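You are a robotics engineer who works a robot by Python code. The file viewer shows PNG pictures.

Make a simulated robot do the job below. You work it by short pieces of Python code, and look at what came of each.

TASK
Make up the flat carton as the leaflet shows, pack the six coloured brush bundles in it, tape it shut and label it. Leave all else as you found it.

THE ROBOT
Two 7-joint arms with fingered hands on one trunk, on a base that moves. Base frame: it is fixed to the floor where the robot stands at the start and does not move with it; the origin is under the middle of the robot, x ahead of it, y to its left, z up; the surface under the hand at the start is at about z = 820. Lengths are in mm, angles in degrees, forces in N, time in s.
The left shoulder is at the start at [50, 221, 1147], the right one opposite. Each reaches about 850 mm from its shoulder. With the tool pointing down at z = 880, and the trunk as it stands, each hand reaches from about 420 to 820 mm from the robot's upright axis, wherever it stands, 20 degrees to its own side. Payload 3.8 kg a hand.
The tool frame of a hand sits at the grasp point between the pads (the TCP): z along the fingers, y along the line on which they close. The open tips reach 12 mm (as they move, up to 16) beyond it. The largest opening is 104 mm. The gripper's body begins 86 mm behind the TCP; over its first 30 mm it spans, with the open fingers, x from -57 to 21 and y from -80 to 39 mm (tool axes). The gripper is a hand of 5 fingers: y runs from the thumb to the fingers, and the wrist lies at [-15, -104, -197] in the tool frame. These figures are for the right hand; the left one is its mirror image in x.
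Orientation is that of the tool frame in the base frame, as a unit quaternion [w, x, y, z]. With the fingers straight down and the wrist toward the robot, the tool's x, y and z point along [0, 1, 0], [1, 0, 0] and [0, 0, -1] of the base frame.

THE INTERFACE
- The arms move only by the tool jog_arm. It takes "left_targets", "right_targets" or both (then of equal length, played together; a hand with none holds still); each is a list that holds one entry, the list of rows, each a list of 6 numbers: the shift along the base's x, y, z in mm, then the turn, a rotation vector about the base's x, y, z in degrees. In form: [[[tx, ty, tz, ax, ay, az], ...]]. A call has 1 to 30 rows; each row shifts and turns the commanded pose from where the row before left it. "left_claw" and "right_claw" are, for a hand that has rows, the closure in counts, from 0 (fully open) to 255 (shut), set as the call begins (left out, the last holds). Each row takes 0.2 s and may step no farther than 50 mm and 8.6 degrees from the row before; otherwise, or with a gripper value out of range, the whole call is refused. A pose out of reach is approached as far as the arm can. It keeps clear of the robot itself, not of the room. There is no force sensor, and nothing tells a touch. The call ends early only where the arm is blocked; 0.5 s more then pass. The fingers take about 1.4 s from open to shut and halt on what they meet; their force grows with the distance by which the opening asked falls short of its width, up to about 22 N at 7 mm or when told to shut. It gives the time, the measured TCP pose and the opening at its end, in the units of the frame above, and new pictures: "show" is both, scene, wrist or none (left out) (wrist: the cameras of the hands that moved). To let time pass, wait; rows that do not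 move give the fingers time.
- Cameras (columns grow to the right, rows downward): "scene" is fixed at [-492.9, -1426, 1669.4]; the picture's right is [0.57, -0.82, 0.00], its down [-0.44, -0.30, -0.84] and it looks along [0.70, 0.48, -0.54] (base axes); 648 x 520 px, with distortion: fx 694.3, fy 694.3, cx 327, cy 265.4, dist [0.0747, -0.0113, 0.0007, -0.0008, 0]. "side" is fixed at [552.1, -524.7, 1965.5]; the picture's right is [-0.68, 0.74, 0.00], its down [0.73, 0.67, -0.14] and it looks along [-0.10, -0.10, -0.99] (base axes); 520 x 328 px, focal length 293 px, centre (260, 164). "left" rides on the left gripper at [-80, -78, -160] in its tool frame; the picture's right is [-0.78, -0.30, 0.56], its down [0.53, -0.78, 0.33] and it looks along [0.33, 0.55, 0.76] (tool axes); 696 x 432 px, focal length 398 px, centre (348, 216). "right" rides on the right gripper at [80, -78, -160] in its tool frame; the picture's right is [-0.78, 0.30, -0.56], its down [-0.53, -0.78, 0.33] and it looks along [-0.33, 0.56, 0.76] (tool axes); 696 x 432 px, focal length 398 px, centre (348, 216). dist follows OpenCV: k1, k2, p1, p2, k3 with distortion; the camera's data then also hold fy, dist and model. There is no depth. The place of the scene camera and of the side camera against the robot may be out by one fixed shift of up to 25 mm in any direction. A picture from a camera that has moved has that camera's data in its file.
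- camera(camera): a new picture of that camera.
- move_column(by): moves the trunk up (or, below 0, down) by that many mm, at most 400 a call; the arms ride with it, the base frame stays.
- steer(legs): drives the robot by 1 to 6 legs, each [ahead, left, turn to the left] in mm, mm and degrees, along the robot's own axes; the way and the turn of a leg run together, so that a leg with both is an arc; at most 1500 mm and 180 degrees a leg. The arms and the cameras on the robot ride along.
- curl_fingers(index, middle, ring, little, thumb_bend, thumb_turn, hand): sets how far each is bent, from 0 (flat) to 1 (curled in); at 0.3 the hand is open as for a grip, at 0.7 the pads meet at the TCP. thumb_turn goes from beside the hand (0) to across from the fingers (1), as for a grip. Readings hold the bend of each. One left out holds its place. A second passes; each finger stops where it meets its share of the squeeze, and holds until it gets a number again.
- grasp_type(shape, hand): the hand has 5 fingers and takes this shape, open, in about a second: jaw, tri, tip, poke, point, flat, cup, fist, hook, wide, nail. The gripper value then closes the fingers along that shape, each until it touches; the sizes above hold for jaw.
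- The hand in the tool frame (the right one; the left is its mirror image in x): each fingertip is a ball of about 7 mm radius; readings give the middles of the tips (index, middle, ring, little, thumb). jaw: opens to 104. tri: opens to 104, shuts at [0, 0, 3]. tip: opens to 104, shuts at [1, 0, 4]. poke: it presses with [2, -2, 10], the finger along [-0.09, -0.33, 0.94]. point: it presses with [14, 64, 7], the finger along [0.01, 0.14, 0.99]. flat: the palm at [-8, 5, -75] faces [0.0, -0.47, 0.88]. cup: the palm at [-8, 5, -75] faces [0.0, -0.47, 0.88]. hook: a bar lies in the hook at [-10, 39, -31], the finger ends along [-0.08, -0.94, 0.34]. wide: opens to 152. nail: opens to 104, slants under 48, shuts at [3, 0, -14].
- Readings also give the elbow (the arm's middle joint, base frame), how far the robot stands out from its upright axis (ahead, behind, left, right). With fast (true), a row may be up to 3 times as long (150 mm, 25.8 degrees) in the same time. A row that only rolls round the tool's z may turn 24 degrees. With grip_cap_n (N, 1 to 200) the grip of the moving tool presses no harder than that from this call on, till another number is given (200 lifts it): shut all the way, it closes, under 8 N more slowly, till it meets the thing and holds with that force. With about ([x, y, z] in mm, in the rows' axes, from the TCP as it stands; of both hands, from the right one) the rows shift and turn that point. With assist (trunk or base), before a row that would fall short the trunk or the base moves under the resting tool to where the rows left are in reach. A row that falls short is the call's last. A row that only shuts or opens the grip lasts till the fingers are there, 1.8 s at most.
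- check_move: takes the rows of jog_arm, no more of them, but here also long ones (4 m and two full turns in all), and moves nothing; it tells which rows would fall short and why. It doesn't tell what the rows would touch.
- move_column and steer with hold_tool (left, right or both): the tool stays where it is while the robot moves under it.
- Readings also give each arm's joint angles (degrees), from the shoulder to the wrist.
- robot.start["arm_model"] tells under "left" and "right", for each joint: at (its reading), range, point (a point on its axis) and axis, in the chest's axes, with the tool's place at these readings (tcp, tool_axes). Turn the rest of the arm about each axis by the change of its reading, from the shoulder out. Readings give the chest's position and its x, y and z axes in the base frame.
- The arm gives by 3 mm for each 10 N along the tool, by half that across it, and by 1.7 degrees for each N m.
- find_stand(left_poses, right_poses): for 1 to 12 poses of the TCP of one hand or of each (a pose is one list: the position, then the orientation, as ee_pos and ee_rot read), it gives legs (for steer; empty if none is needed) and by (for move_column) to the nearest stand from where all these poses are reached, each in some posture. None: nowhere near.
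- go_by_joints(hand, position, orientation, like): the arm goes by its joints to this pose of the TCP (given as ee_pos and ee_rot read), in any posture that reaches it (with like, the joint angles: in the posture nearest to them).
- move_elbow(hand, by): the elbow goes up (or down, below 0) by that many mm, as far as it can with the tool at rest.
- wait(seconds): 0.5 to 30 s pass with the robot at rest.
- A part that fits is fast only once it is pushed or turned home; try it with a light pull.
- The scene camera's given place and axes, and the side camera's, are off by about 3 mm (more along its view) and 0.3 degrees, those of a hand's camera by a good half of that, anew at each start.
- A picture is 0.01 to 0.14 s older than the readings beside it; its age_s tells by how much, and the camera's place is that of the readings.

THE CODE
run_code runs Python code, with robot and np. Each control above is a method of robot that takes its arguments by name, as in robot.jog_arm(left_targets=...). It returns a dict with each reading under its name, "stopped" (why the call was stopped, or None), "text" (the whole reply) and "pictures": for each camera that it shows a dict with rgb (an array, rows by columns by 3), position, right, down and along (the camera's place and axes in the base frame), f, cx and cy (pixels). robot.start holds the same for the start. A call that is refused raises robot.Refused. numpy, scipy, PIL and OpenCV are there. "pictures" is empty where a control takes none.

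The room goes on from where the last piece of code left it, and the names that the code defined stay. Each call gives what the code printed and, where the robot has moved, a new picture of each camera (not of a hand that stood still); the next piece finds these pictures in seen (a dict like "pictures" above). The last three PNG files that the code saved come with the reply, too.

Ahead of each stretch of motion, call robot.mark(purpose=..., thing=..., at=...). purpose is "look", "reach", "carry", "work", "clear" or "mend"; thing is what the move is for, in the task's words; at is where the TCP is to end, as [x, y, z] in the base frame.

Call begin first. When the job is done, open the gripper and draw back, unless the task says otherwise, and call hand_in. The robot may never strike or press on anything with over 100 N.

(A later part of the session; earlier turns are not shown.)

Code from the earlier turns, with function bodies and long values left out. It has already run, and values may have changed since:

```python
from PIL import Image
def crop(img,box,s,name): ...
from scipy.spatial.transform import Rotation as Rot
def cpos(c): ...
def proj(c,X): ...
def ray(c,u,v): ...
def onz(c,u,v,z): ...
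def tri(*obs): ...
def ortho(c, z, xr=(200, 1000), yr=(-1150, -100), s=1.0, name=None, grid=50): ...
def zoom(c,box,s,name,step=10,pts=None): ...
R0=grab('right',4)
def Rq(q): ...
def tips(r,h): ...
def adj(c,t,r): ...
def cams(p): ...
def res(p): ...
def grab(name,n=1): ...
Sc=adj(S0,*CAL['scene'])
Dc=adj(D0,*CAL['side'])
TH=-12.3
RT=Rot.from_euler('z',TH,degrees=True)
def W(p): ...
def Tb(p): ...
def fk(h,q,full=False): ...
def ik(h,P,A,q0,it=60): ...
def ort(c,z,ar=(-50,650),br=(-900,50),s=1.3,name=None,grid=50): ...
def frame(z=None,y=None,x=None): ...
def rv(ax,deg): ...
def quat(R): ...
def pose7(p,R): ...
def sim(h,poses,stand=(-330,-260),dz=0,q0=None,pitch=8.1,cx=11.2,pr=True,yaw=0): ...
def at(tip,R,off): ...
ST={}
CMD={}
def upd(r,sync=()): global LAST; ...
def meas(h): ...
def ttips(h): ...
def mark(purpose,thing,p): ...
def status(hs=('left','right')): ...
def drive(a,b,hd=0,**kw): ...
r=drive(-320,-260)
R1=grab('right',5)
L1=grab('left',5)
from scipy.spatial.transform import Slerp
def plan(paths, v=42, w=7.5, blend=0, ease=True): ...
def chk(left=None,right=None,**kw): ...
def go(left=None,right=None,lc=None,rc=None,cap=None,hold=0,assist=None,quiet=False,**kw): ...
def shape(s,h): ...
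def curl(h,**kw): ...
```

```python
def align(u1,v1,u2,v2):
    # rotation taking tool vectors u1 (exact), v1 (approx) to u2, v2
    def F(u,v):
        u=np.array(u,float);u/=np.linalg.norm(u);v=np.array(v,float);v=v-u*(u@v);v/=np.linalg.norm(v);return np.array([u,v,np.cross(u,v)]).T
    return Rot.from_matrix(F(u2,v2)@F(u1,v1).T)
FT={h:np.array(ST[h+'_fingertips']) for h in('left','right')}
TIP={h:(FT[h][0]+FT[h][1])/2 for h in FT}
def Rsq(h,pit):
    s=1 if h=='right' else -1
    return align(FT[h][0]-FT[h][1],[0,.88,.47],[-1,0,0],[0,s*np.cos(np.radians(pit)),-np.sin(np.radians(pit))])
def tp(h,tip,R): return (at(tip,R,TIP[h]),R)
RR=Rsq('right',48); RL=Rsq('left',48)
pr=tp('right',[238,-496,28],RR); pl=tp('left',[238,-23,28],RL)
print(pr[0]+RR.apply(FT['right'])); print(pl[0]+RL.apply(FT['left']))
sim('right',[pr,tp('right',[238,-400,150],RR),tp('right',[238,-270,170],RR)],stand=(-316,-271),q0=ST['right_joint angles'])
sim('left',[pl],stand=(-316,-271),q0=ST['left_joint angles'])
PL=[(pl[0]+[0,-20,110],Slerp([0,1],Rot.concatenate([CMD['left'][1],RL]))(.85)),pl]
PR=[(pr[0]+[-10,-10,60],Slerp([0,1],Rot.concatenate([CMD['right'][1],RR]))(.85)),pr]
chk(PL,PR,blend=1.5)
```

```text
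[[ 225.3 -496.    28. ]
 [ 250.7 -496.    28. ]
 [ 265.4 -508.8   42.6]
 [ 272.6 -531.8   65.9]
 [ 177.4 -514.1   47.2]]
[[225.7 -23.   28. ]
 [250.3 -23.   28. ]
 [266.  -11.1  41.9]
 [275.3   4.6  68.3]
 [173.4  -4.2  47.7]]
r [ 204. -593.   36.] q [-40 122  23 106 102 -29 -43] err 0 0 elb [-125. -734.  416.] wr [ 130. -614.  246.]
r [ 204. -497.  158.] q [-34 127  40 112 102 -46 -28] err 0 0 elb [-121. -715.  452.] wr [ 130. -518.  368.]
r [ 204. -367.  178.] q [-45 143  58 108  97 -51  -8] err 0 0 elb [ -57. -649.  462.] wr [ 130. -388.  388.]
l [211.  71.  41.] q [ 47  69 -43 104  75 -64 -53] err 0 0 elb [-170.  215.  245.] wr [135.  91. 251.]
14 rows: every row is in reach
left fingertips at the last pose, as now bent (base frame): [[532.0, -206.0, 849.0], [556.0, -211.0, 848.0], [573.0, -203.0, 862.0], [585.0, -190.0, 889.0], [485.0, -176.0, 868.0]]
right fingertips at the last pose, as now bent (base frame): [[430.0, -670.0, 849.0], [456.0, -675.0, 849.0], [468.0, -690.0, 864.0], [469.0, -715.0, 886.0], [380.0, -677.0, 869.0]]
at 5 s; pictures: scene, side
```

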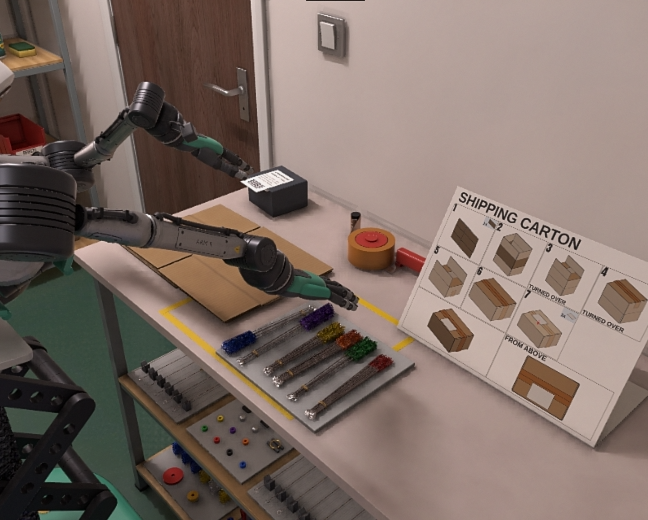

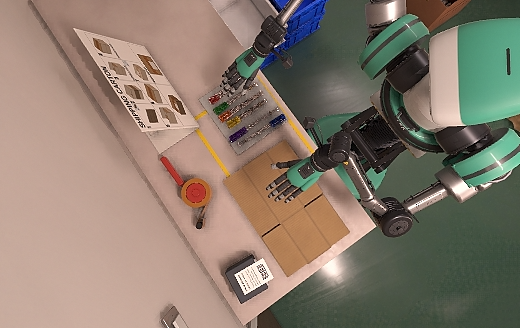

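```python
mark('reach','flat carton',pr[0])
go(PL,PR,blend=1.5)
print(ttips('left'),ttips('right'))
```

```text
left p [208.9  74.3  42.2] dev [-1.6  3.1  1. ] [-0.1 -0.2  0. ] w 0.0 q [ 49  70 -45 103  75 -63 -53] elb [-171.  219.  251.]
right p [ 205.2 -592.4   38.2] dev [1.1 1.  2.3] [ 0.   0.2 -0.2] w 96.0 q [-40 123  23 105 104 -29 -44] elb [-126. -727.  417.]
[[224.  -23.7  30.6]
 [248.5 -24.9  31.8]
 [264.8 -15.2  47. ]
 [272.4   8.   69.5]
 [178.8  -3.4  51.2]] [[ 226.7 -495.    30.2]
 [ 252.1 -495.1   30.1]
 [ 266.8 -508.    44.7]
 [ 274.  -531.    68. ]
 [ 178.9 -513.    49.6]]
at 9 s; pictures: scene, right, left, side
```

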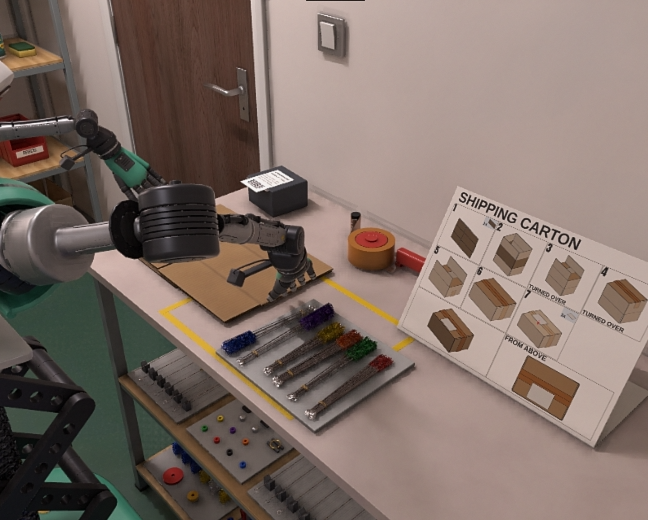

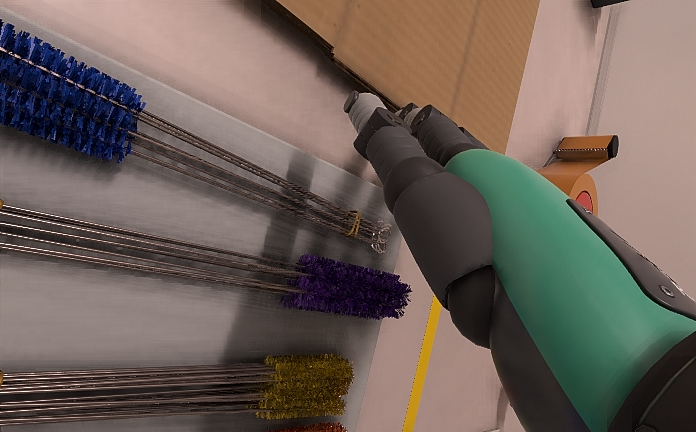

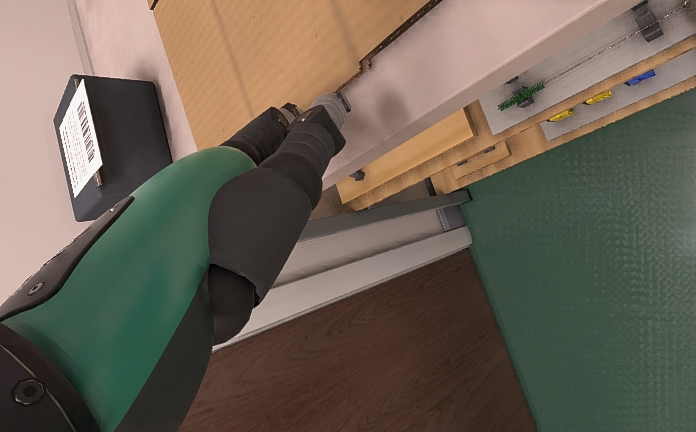

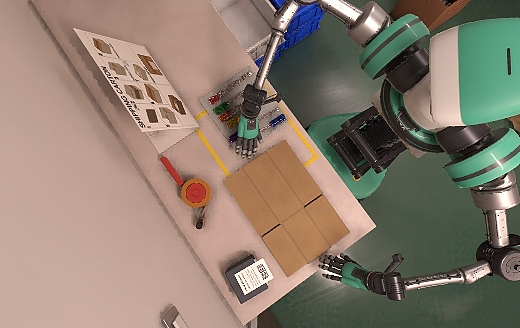

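```python
R2=grab('right',4); L2=grab('left',4); upd(robot.camera(camera='scene')); status(); print(ttips('left'),ttips('right'))
zoom(R2,(250,0,430,130),7,'a.png'); zoom(L2,(300,0,460,110),7,'b.png'); zoom(L1,(540,70,696,270),5,'c.png')
```

```text
left p [208.9  74.3  42.2] dev [-1.6  3.1  1. ] [-0.1 -0.2  0. ] w 0.0 q [ 49  70 -45 103  75 -63 -53] elb [-171.  219.  251.]
right p [ 205.2 -592.4   38.2] dev [1.1 1.  2.3] [ 0.   0.2 -0.2] w 96.0 q [-40 123  23 105 104 -29 -44] elb [-126. -727.  417.]
[[224.  -23.7  30.6]
 [248.5 -24.9  31.8]
 [264.8 -15.2  47. ]
 [272.4   8.   69.5]
 [178.8  -3.4  51.2]] [[ 226.7 -495.    30.2]
 [ 252.1 -495.1   30.1]
 [ 266.8 -508.    44.7]
 [ 274.  -531.    68. ]
 [ 178.9 -513.    49.6]]
at 9 s; pictures: a.png, b.png, c.png
```

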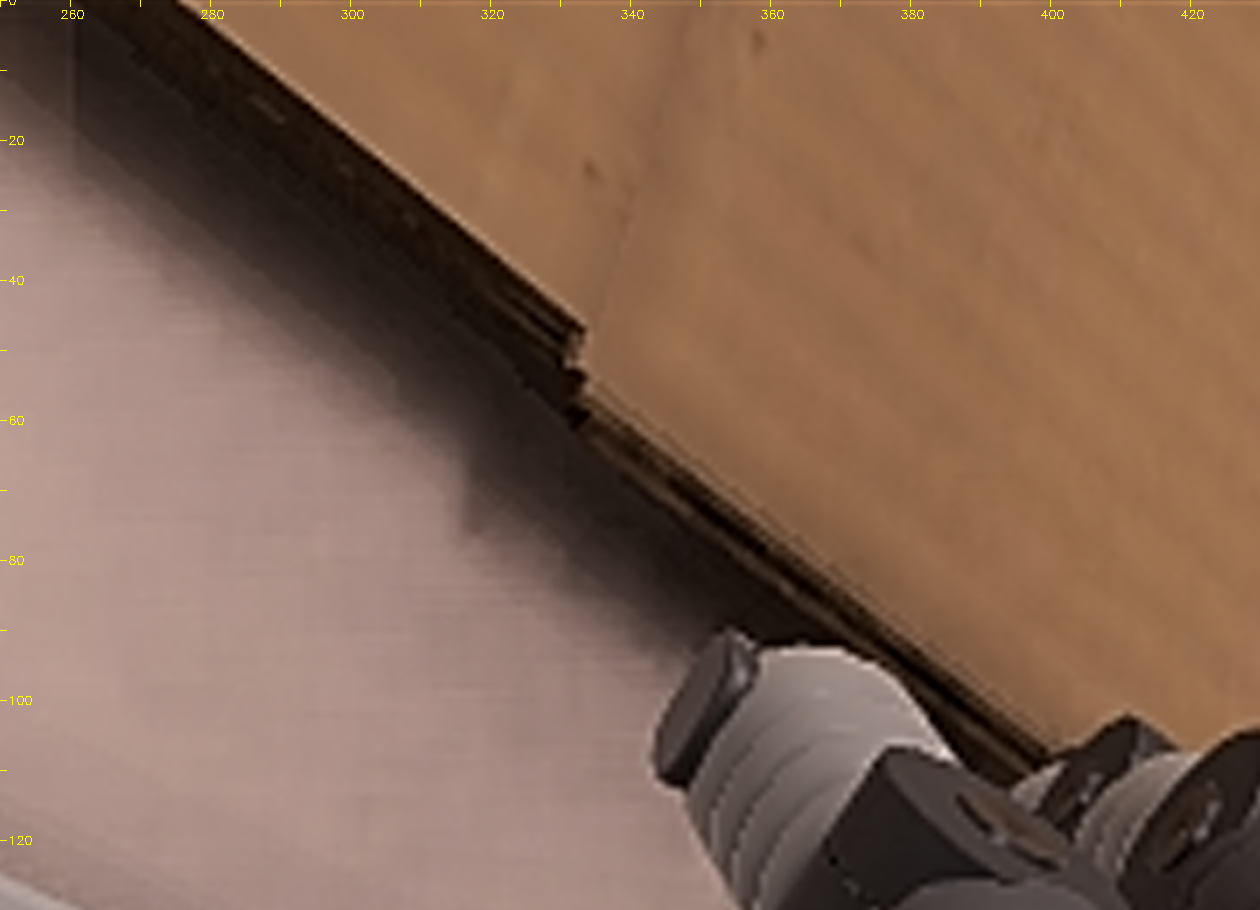

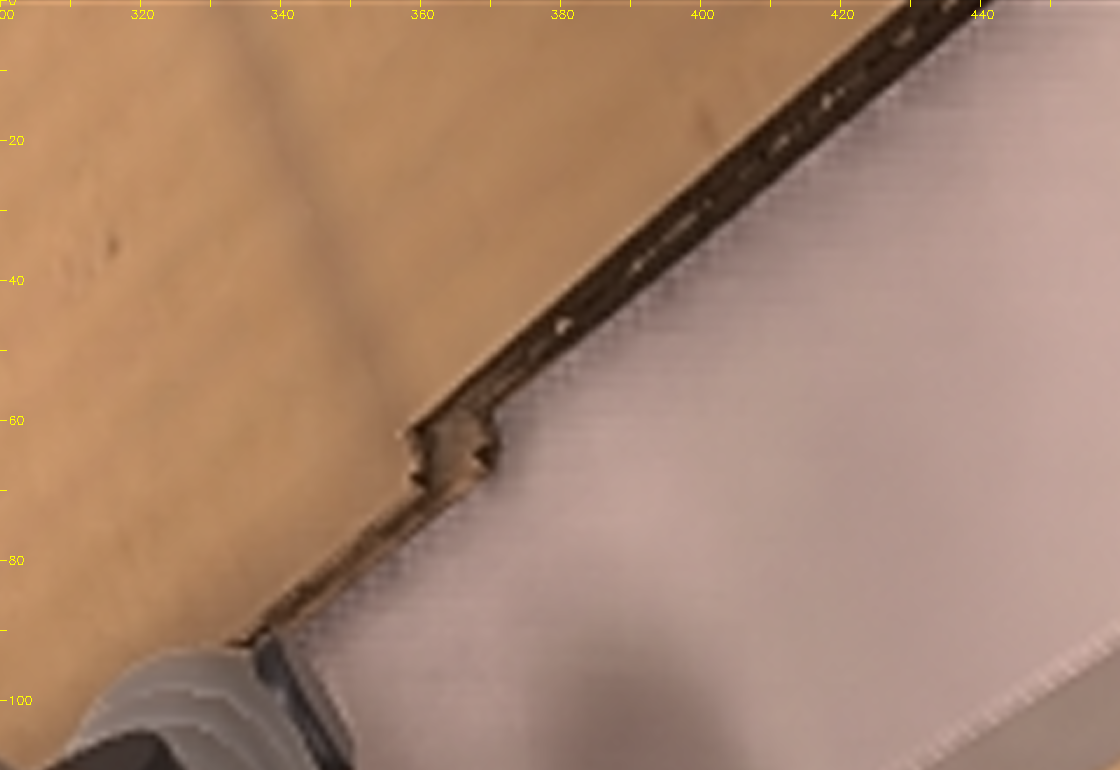

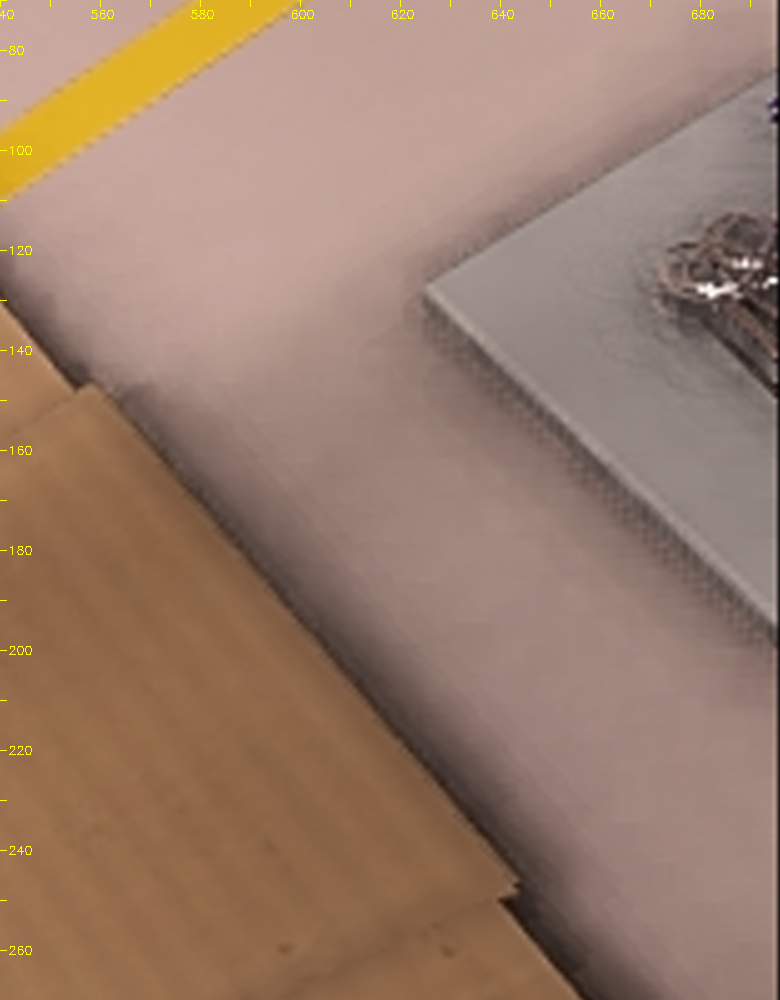

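```python
def tt(*o):
    X,e=tri(*o); print(Tb(X),e); return Tb(X)
tt((R2,334,55.5),(L1,643.5,247))
tt((R2,333.5,46),(L1,639.5,250))
tt((L2,357.5,62),(R0,14.5,56))
tt((L2,360,70),(R0,12,52))
tt((L1,625,127.5),(R1,162,21))
tt((L1,625,127.5),(R1,162,21),(Dc,237.5,154.5))
print(Tb(onz(L2,371,67,820)),Tb(onz(L2,371,58,820)),Tb(onz(L2,440,0,820)),Tb(onz(L1,558.5,146.5,833)))
```

```text
[ 180.8 -477.7   13.6] [0.3, 0.3]
[ 179.5 -473.9   13.7] [1.0, 1.0]
[187.4 -41.    8.3] [0.0, 0.0]
[188.9 -37.2   6.8] [0.1, 0.1]
[ 278.6 -529.7    5.7] [1.0, 1.0]
[ 277.5 -529.7    6.9] [1.3, 0.9, 0.5]
[186.  -38.2   0. ] [184.  -42.5   0. ] [137.2 -41.8   0. ] [ 294.5 -479.3   13. ]
at 9 s; pictures: none, as the robot has not moved
```

```python
DEV={h:meas(h)[0]-CMD[h][0] for h in CMD}
for h in CMD: CMD[h]=(meas(h)[0],CMD[h][1]); TIP[h]=np.array(ST[h+'_fingertips'])[:2].mean(0)
mark('reach','flat carton',tp('right',[238,-487,7.7],RR)[0])
go([tp('left',[238,-27,14],RL),tp('left',[238,-30,7.5],RL)],[tp('right',[238,-490,14],RR),tp('right',[238,-487,7.7],RR)],v=12)
print(ttips('left')[:2],ttips('right')[:2])
```

```text
left p [212.9  67.6  19. ] dev [ 2.2 -1.   0.2] [-0.5 -0.2  0.2] w 0.0 q [ 48  68 -46 102  73 -61 -53] elb [-170.  217.  238.]
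right p [ 202.2 -585.1   15.5] dev [-1.9 -0.7 -0.1] [ 0.   0.2 -0.2] w 96.0 q [-44 125  23 105 101 -25 -41] elb [-117. -722.  415.]
[[228.3 -30.5   8.1]
 [254.4 -33.9  10.6]] [[ 224.6 -488.     8.2]
 [ 249.1 -487.8    7.4]]
at 10 s; pictures: scene, right, left, side
```

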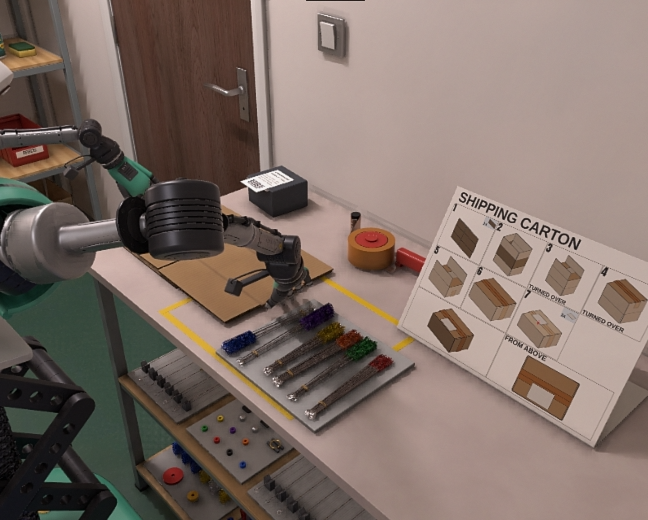

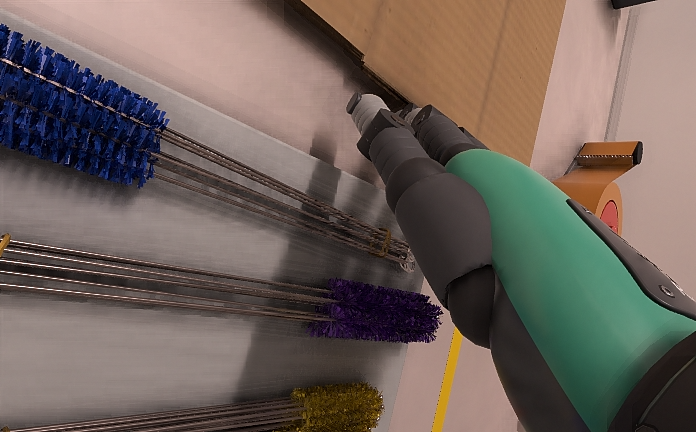

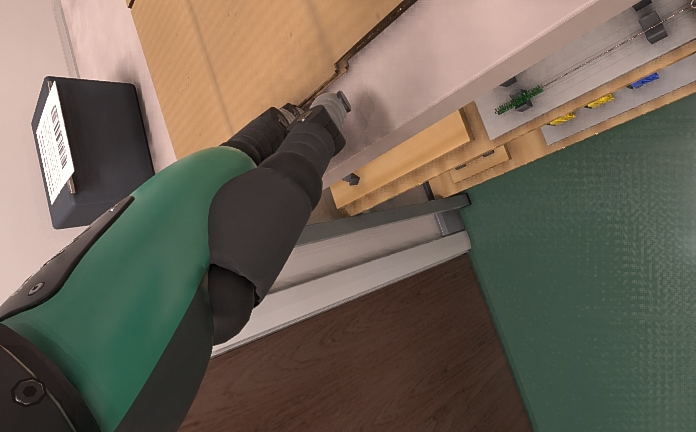

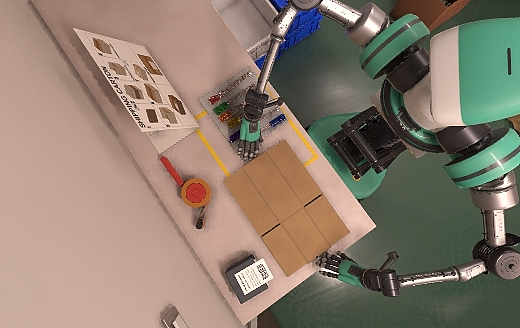

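```python
R3=grab('right',3); L3=grab('left',3)
print(ST['left_fingertips'],ST['left_bend'],ST['right_fingertips'],ST['right_bend'])
zoom(R3,(320,20,440,130),8,'a.png',pts=[W([180.8,-477.7,13.6])]+list(W(ttips('right')))); zoom(L3,(260,30,380,140),8,'b.png',pts=[W([188.9,-37.2,6.8]),W([187.4,-41,8.3])]+list(W(ttips('left'))))
```

```text
[[-11.6, 96.3, -23.8], [12.1, 107.5, -20.0], [33.2, 97.5, -23.4], [55.6, 72.6, -33.0], [-40.1, 57.0, -46.5]] [0.0, 0.0, 0.0, 0.02, 0.7, 0.0] [[10.5, 96.0, -25.4], [-11.0, 106.0, -19.1], [-32.9, 96.5, -23.8], [-55.5, 73.3, -33.2], [41.8, 56.4, -46.9]] [0.01, 0.0, 0.0, 0.02, 0.32, 0.0]
at 10 s; pictures: a.png, b.png
```

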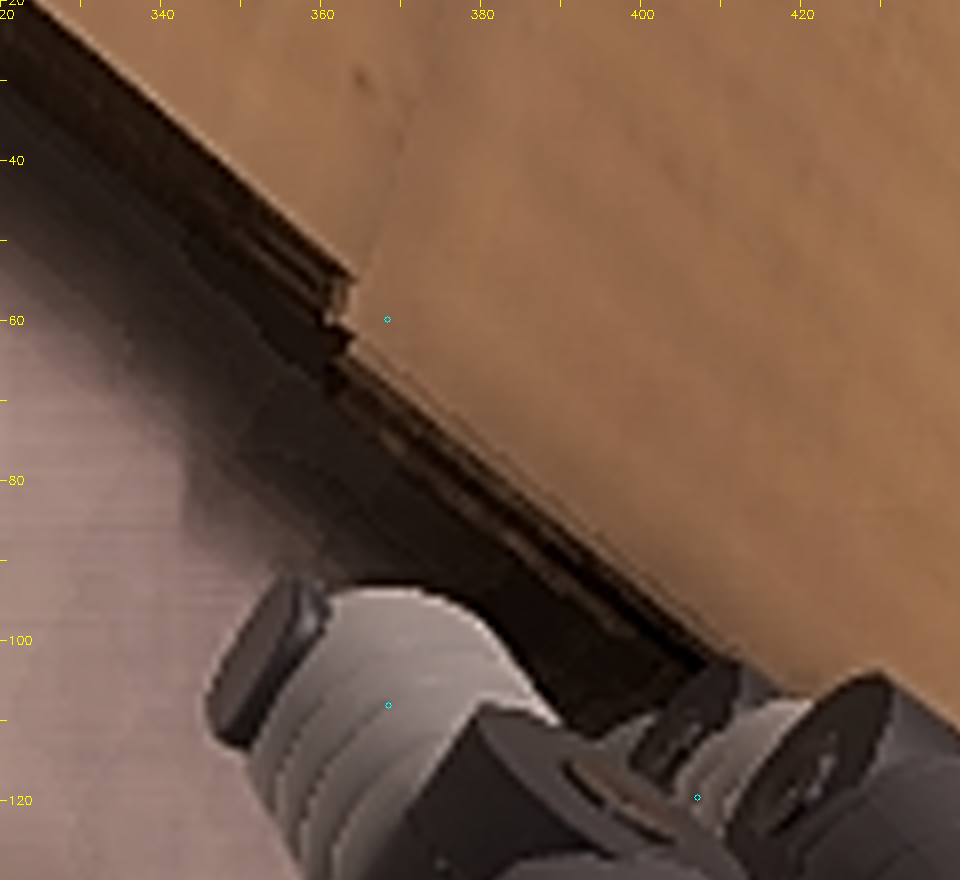

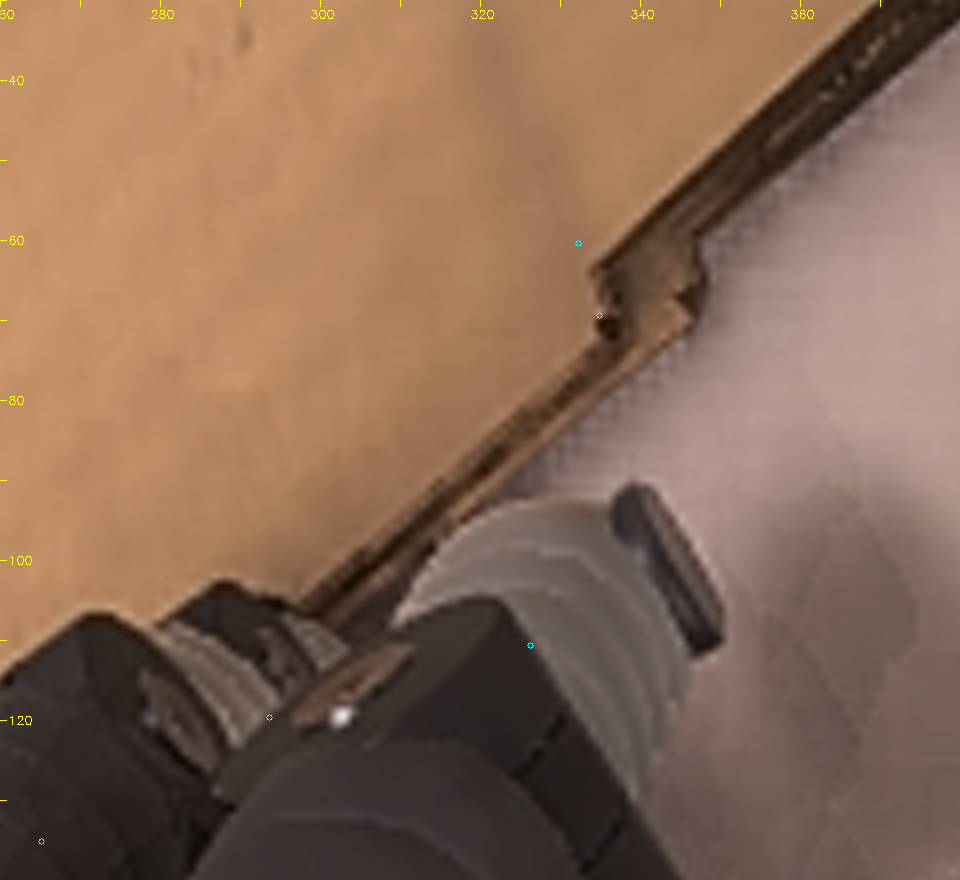

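```python
BC=-301.; WW=179.
def arc(phi,pre=4.):
    f=np.radians(phi); return [238,BC-WW*np.cos(f)-7+pre,WW*np.sin(f)+1.5]
phis=[2,5,9,14,20,27,35]
PR=[tp('right',arc(f,5),RR) for f in phis]
PL=[tp('left',[237,-29.5,5.5],RL)]*len(phis)
mark('work','open the flat carton',PR[-1][0])
go(PL[:1],PR[:1],v=4)
go(PL[1:],PR[1:],v=13)
print(ttips('left')[:2],ttips('right')[:2])
```

```text
left p [211.8  65.7  17.9] dev [ 2.1 -3.4  1.1] [-0.7 -0.5  0.3] w 0.0 q [ 47  68 -46 102  73 -60 -53] elb [-168.  215.  240.]
right p [ 201.9 -581.8   14.5] dev [-2.2 -2.6 -1.2] [ 0.2  0.  -0.1] w 96.0 q [-43 126  22 105 100 -24 -39] elb [-111. -721.  415.]
left p [212.2  73.   22.6] dev [2.5 3.9 5.8] [-1.  -1.3  0.9] w 95.8 q [ 47  69 -45 102  74 -59 -53] elb [-174.  219.  243.]
right p [ 204.1 -555.3  112.8] dev [-0.  -8.2  0.7] [-0.2 -0.1 -1.3] w 96.0 q [-30 126  25 110 106 -36 -37] elb [-135. -718.  451.]
[[229.5 -18.8   9.7]
 [253.6 -22.9  12.5]] [[ 228.  -461.9  103. ]
 [ 253.5 -463.   102.7]]
at 13 s; pictures: scene, right, left, side
```

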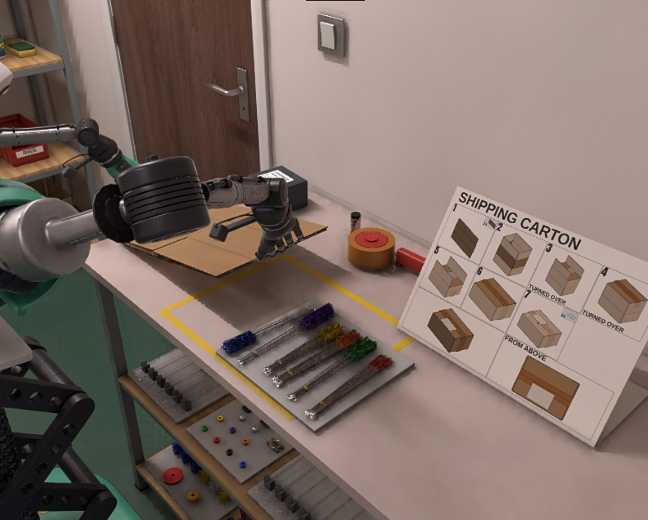

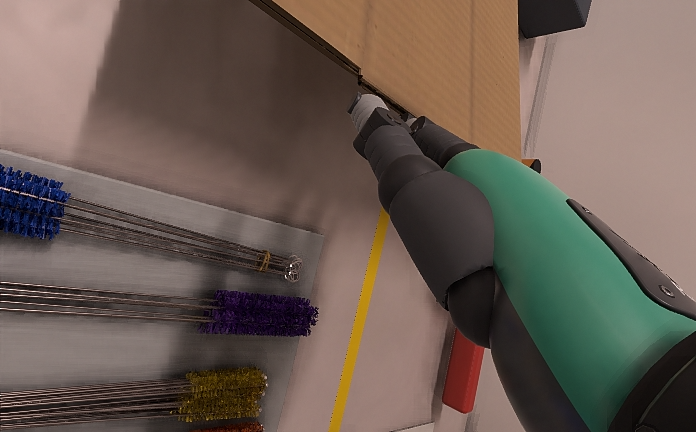

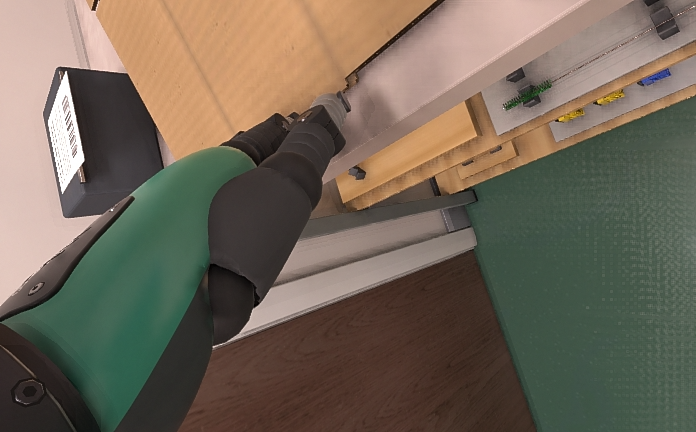

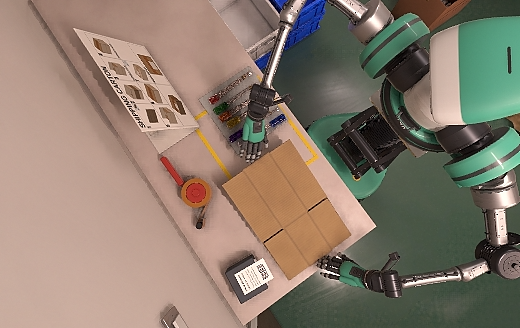

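```python
R4=grab('right',3); L4=grab('left',3); S4=grab('scene',4)
print(ST['left_fingertips'],ST['left_bend'],ST['right_fingertips'],ST['right_bend'])
zoom(R4,(240,0,460,150),6,'a.png',pts=list(W(ttips('right')))); zoom(L4,(260,0,460,140),6,'b.png',pts=list(W(ttips('left')))); zoom(S4,(100,170,340,310),5,'c.png')
```

```text
[[-11.1, 91.7, -18.6], [10.5, 103.2, -15.6], [33.2, 97.5, -23.4], [53.7, 73.0, -33.2], [-40.1, 57.0, -46.5]] [0.04, 0.02, 0.0, 0.03, 0.7, 0.0] [[10.7, 93.7, -22.3], [-12.0, 103.3, -15.7], [-32.9, 96.5, -23.8], [-54.2, 74.1, -32.6], [41.0, 56.6, -46.4]] [0.02, 0.02, 0.0, 0.02, 0.7, 0.0]
at 14 s; pictures: a.png, b.png, c.png
```

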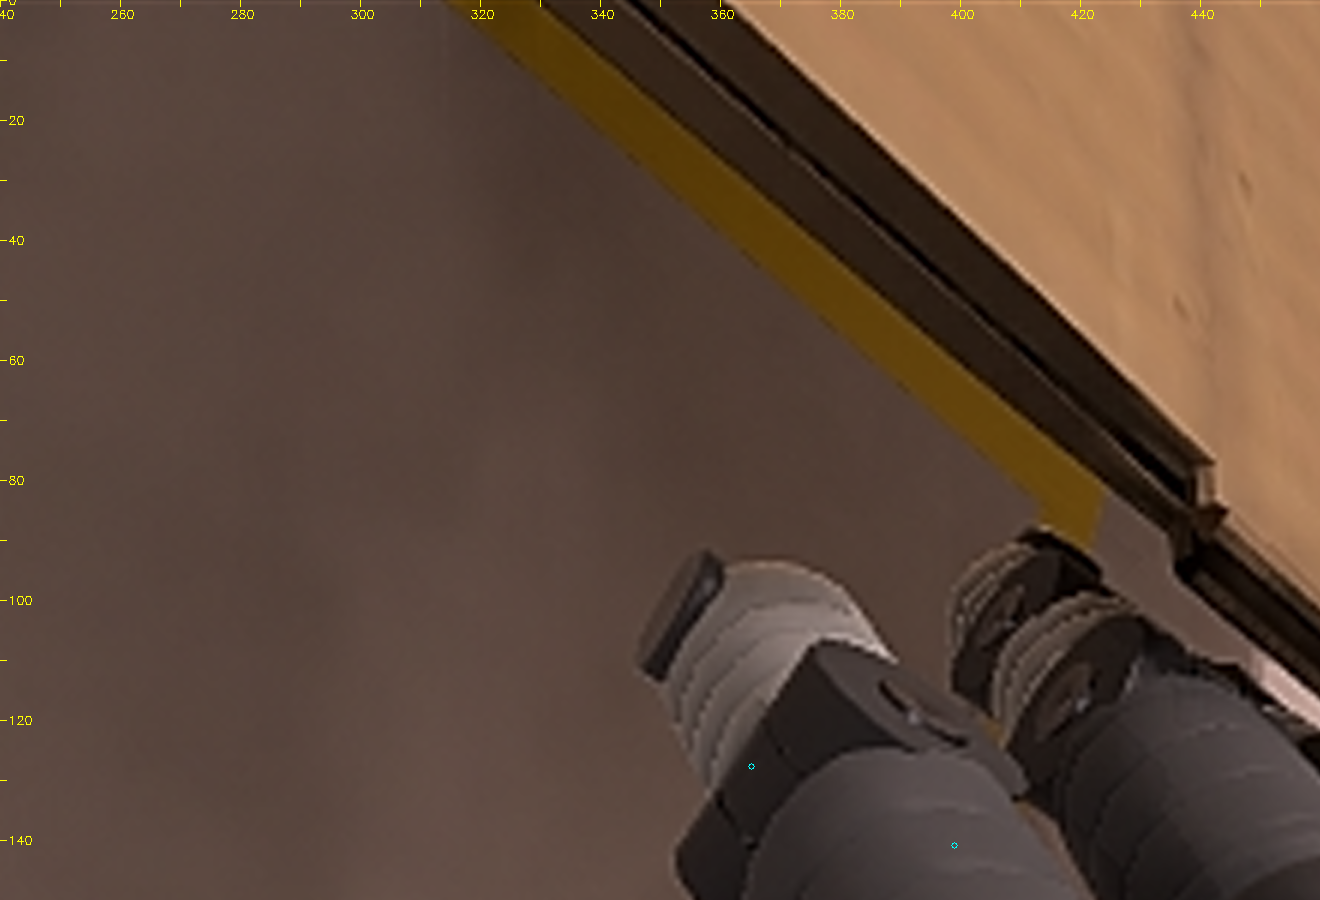

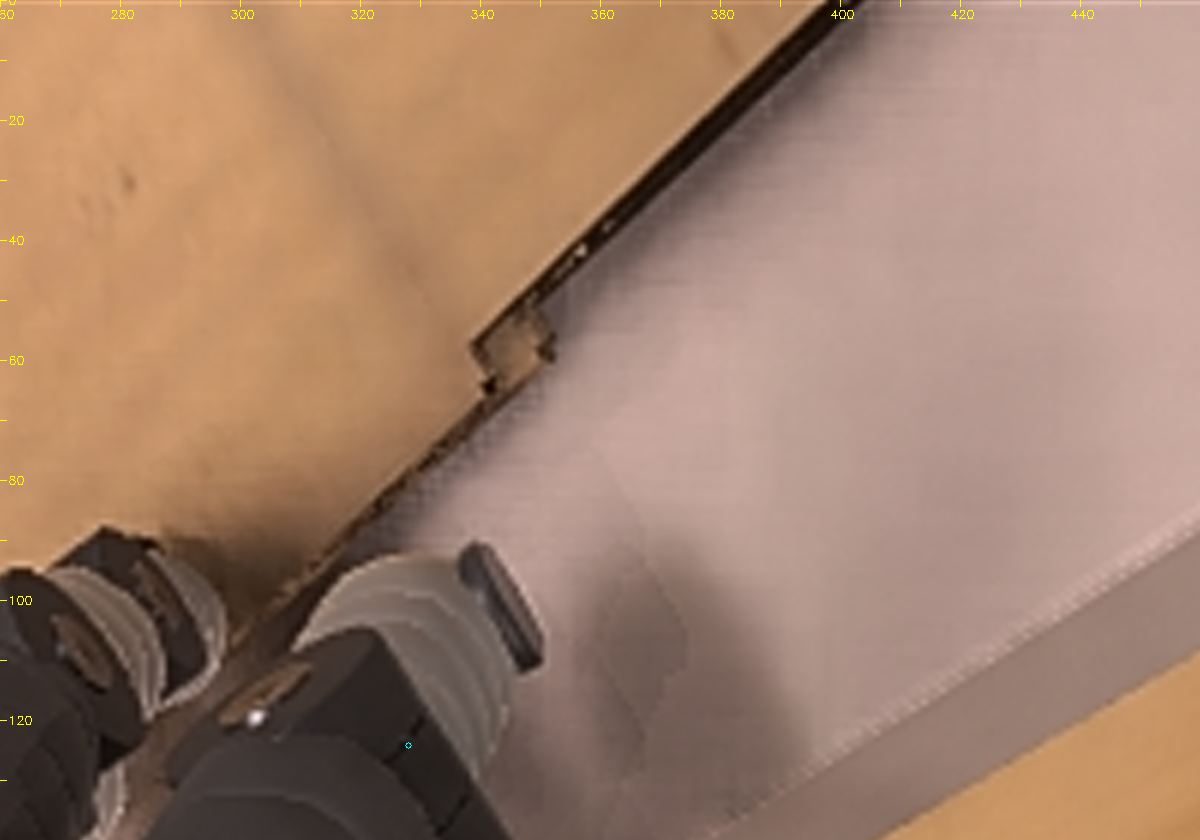

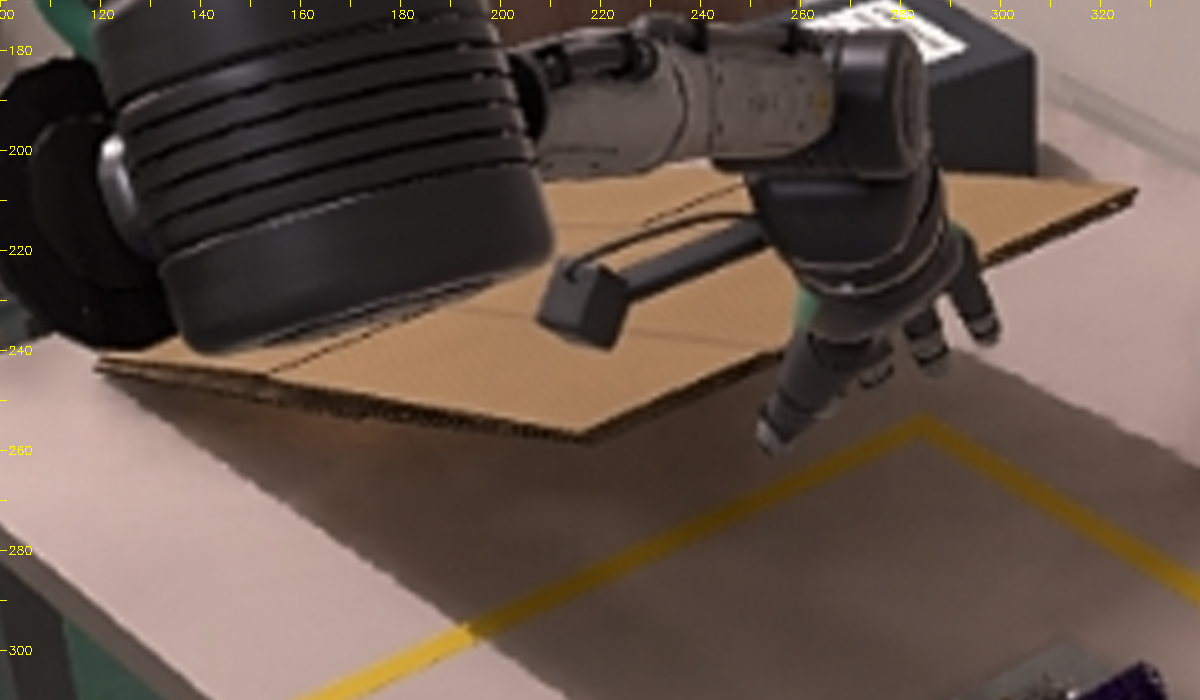

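```python
r=upd(robot.camera(camera='side')); print(r['text'][:300]); status(); print(ttips('left'),ttips('right'))
D4=grab('side',4)
zoom(D4,(200,120,380,300),6,'a.png'); Image.fromarray(R4['rgb']).save('b.png'); Image.fromarray(L4['rgb']).save('c.png')
```

```text
taken
left p [212.2  73.   22.6] dev [2.5 3.9 5.8] [-1.  -1.3  0.9] w 95.8 q [ 47  69 -45 102  74 -59 -53] elb [-174.  219.  243.]
right p [ 204.1 -555.3  112.8] dev [-0.  -8.2  0.7] [-0.2 -0.1 -1.3] w 96.0 q [-30 126  25 110 106 -36 -37] elb [-135. -718.  451.]
[[229.5 -18.8   9.7]
 [253.6 -22.9  12.5]
 [269.5 -15.5  29.8]
 [276.2   7.5  53.2]
 [183.3  -5.1  32.2]] [[ 228.  -461.9  103. ]
 [ 253.5 -463.   102.7]
 [ 267.2 -472.   119.3]
 [ 274.8 -494.5  141. ]
 [ 180.5 -475.5  123.8]]
at 14 s; pictures: a.png, b.png, c.png
```

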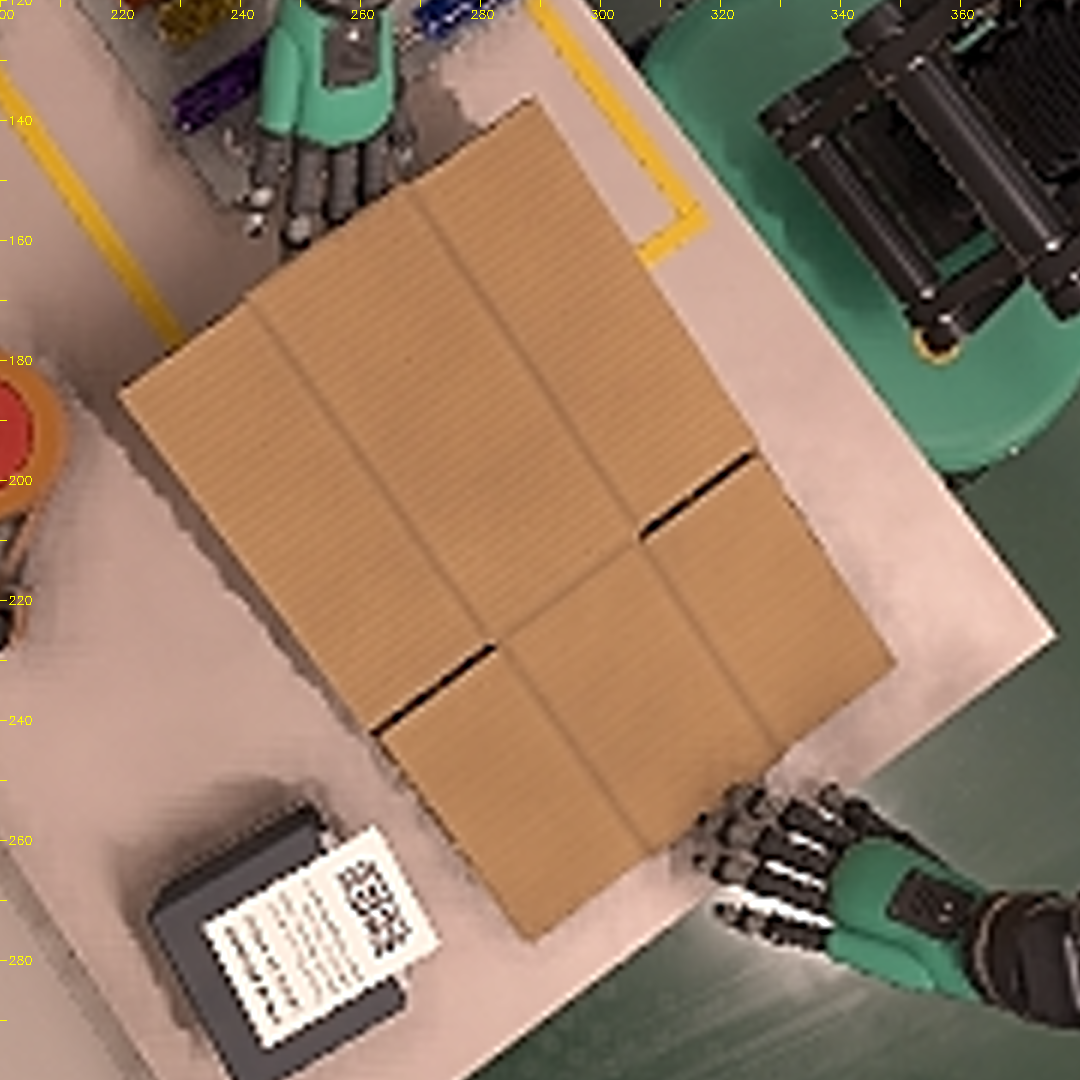

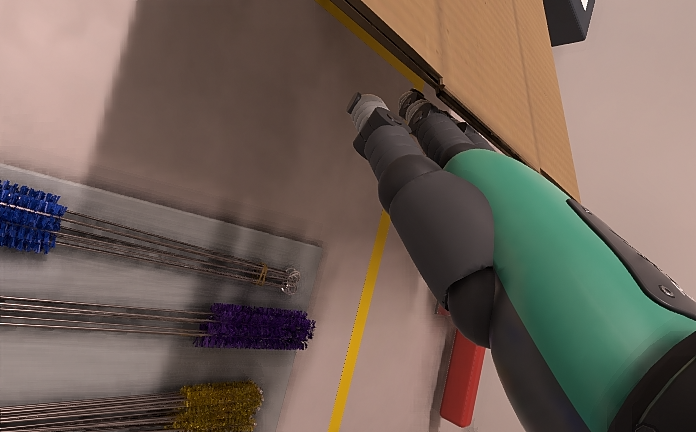

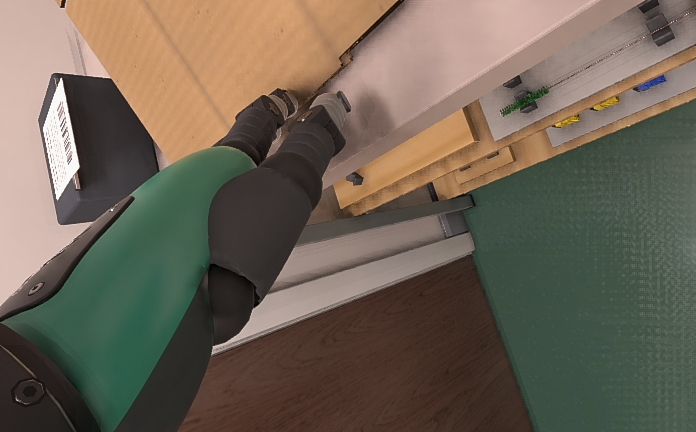

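```python
def rd(t=.5): return upd(robot.wait(seconds=t))
rd(); status(); print(ttips('left'),ttips('right')); print(ST['left_fingertips'],ST['right_fingertips'])
tt((S4,217.5,256),(D4,288.5,136.3)); tt((S4,327.5,207.5),(D4,220,186)); tt((S4,119,242.5),(D4,349.5,230.3)); tt((S4,153.5,244.5),(D4,325.5,195.7))
tt((R4,443.5,86),(D4,267.5,151)); print(Tb(onz(L4,352.5,58.5,821)))
```

```text
left p [211.9  67.9  19.4] dev [ 2.2 -1.2  2.6] [-1.  -0.7  0.4] w 0.2 q [ 47  68 -46 102  74 -60 -53] elb [-173.  216.  239.]
right p [ 203.5 -547.8  111.4] dev [-0.6 -0.8 -0.7] [-0.   0.1  0. ] w 0.1 q [-31 126  26 110 106 -36 -38] elb [-134. -718.  456.]
[[227.2 -32.1  10.7]
 [250.4 -34.   12.4]
 [268.3 -21.1  26.1]
 [275.5   1.8  49.4]
 [182.2  -9.8  29.3]] [[ 224.1 -449.3  103. ]
 [ 248.1 -450.4  104.2]
 [ 264.7 -463.1  117.9]
 [ 272.8 -486.5  140.2]
 [ 178.  -468.7  122.8]]
[[-12.0, 97.5, -25.7], [9.0, 106.7, -21.3], [33.2, 97.5, -23.4], [53.7, 73.0, -33.2], [-40.1, 57.0, -46.5]] [[12.5, 97.0, -25.3], [-9.6, 105.0, -20.3], [-32.9, 96.5, -23.8], [-54.7, 73.0, -32.9], [41.0, 56.6, -46.4]]
[ 101.1 -453.8  150.5] [0.2, 0.2]
[ 391.8 -447.5  149. ] [0.1, 0.1]
[ 94.3 -45.5   5.6] [0.6, 0.6]
[ 101.  -207.2   67.8] [1.7, 1.7]
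[ 191.1 -453.6  151.7] [0.5, 0.5]
[183.4 -42.4   1. ]
at 14 s; pictures: scene, right, left, side
```

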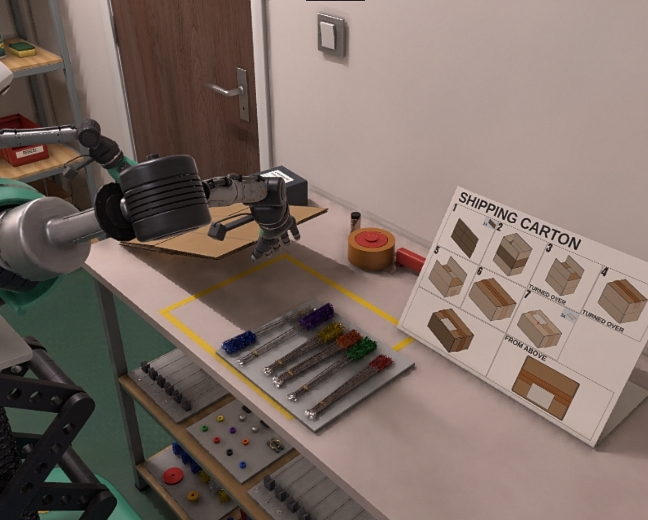

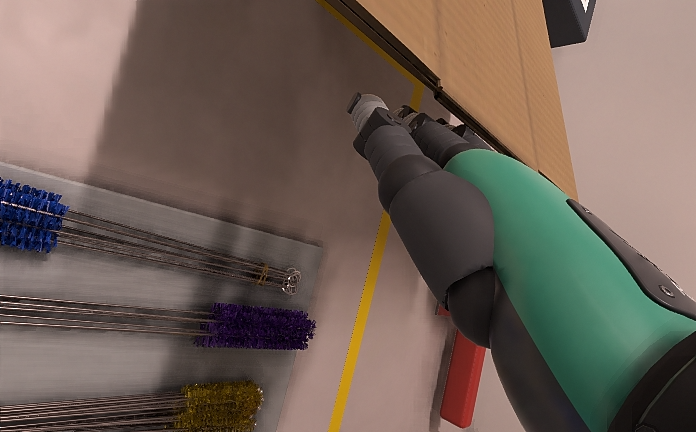

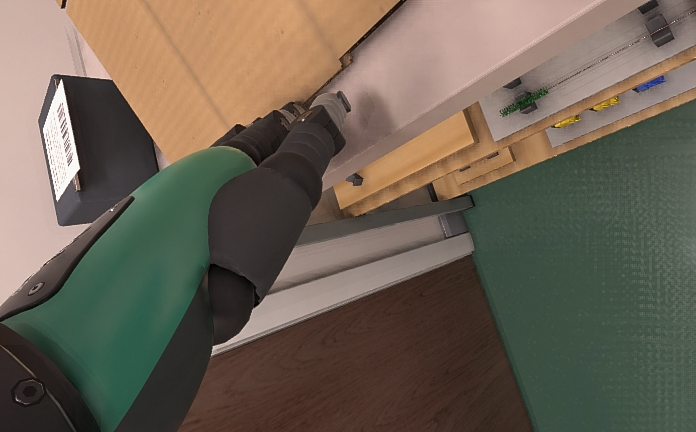

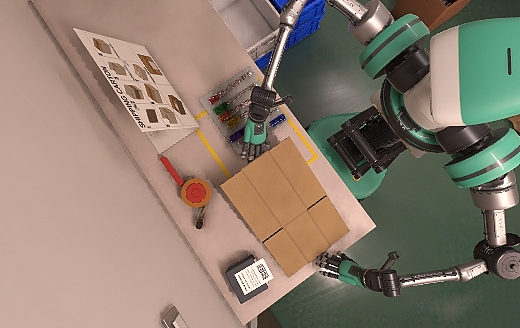

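```python
R5=grab('right',3); S5=grab('scene',4); D5=grab('side',3)
zoom(R5,(380,40,600,220),5,'a.png',pts=list(W(ttips('right')))); zoom(S5,(100,170,340,310),5,'b.png')
tt((R5,441,88),(D5,267.5,151))
```

```text
[ 191.  -453.8  150.4] [0.6, 0.6]
at 14 s; pictures: a.png, b.png
```

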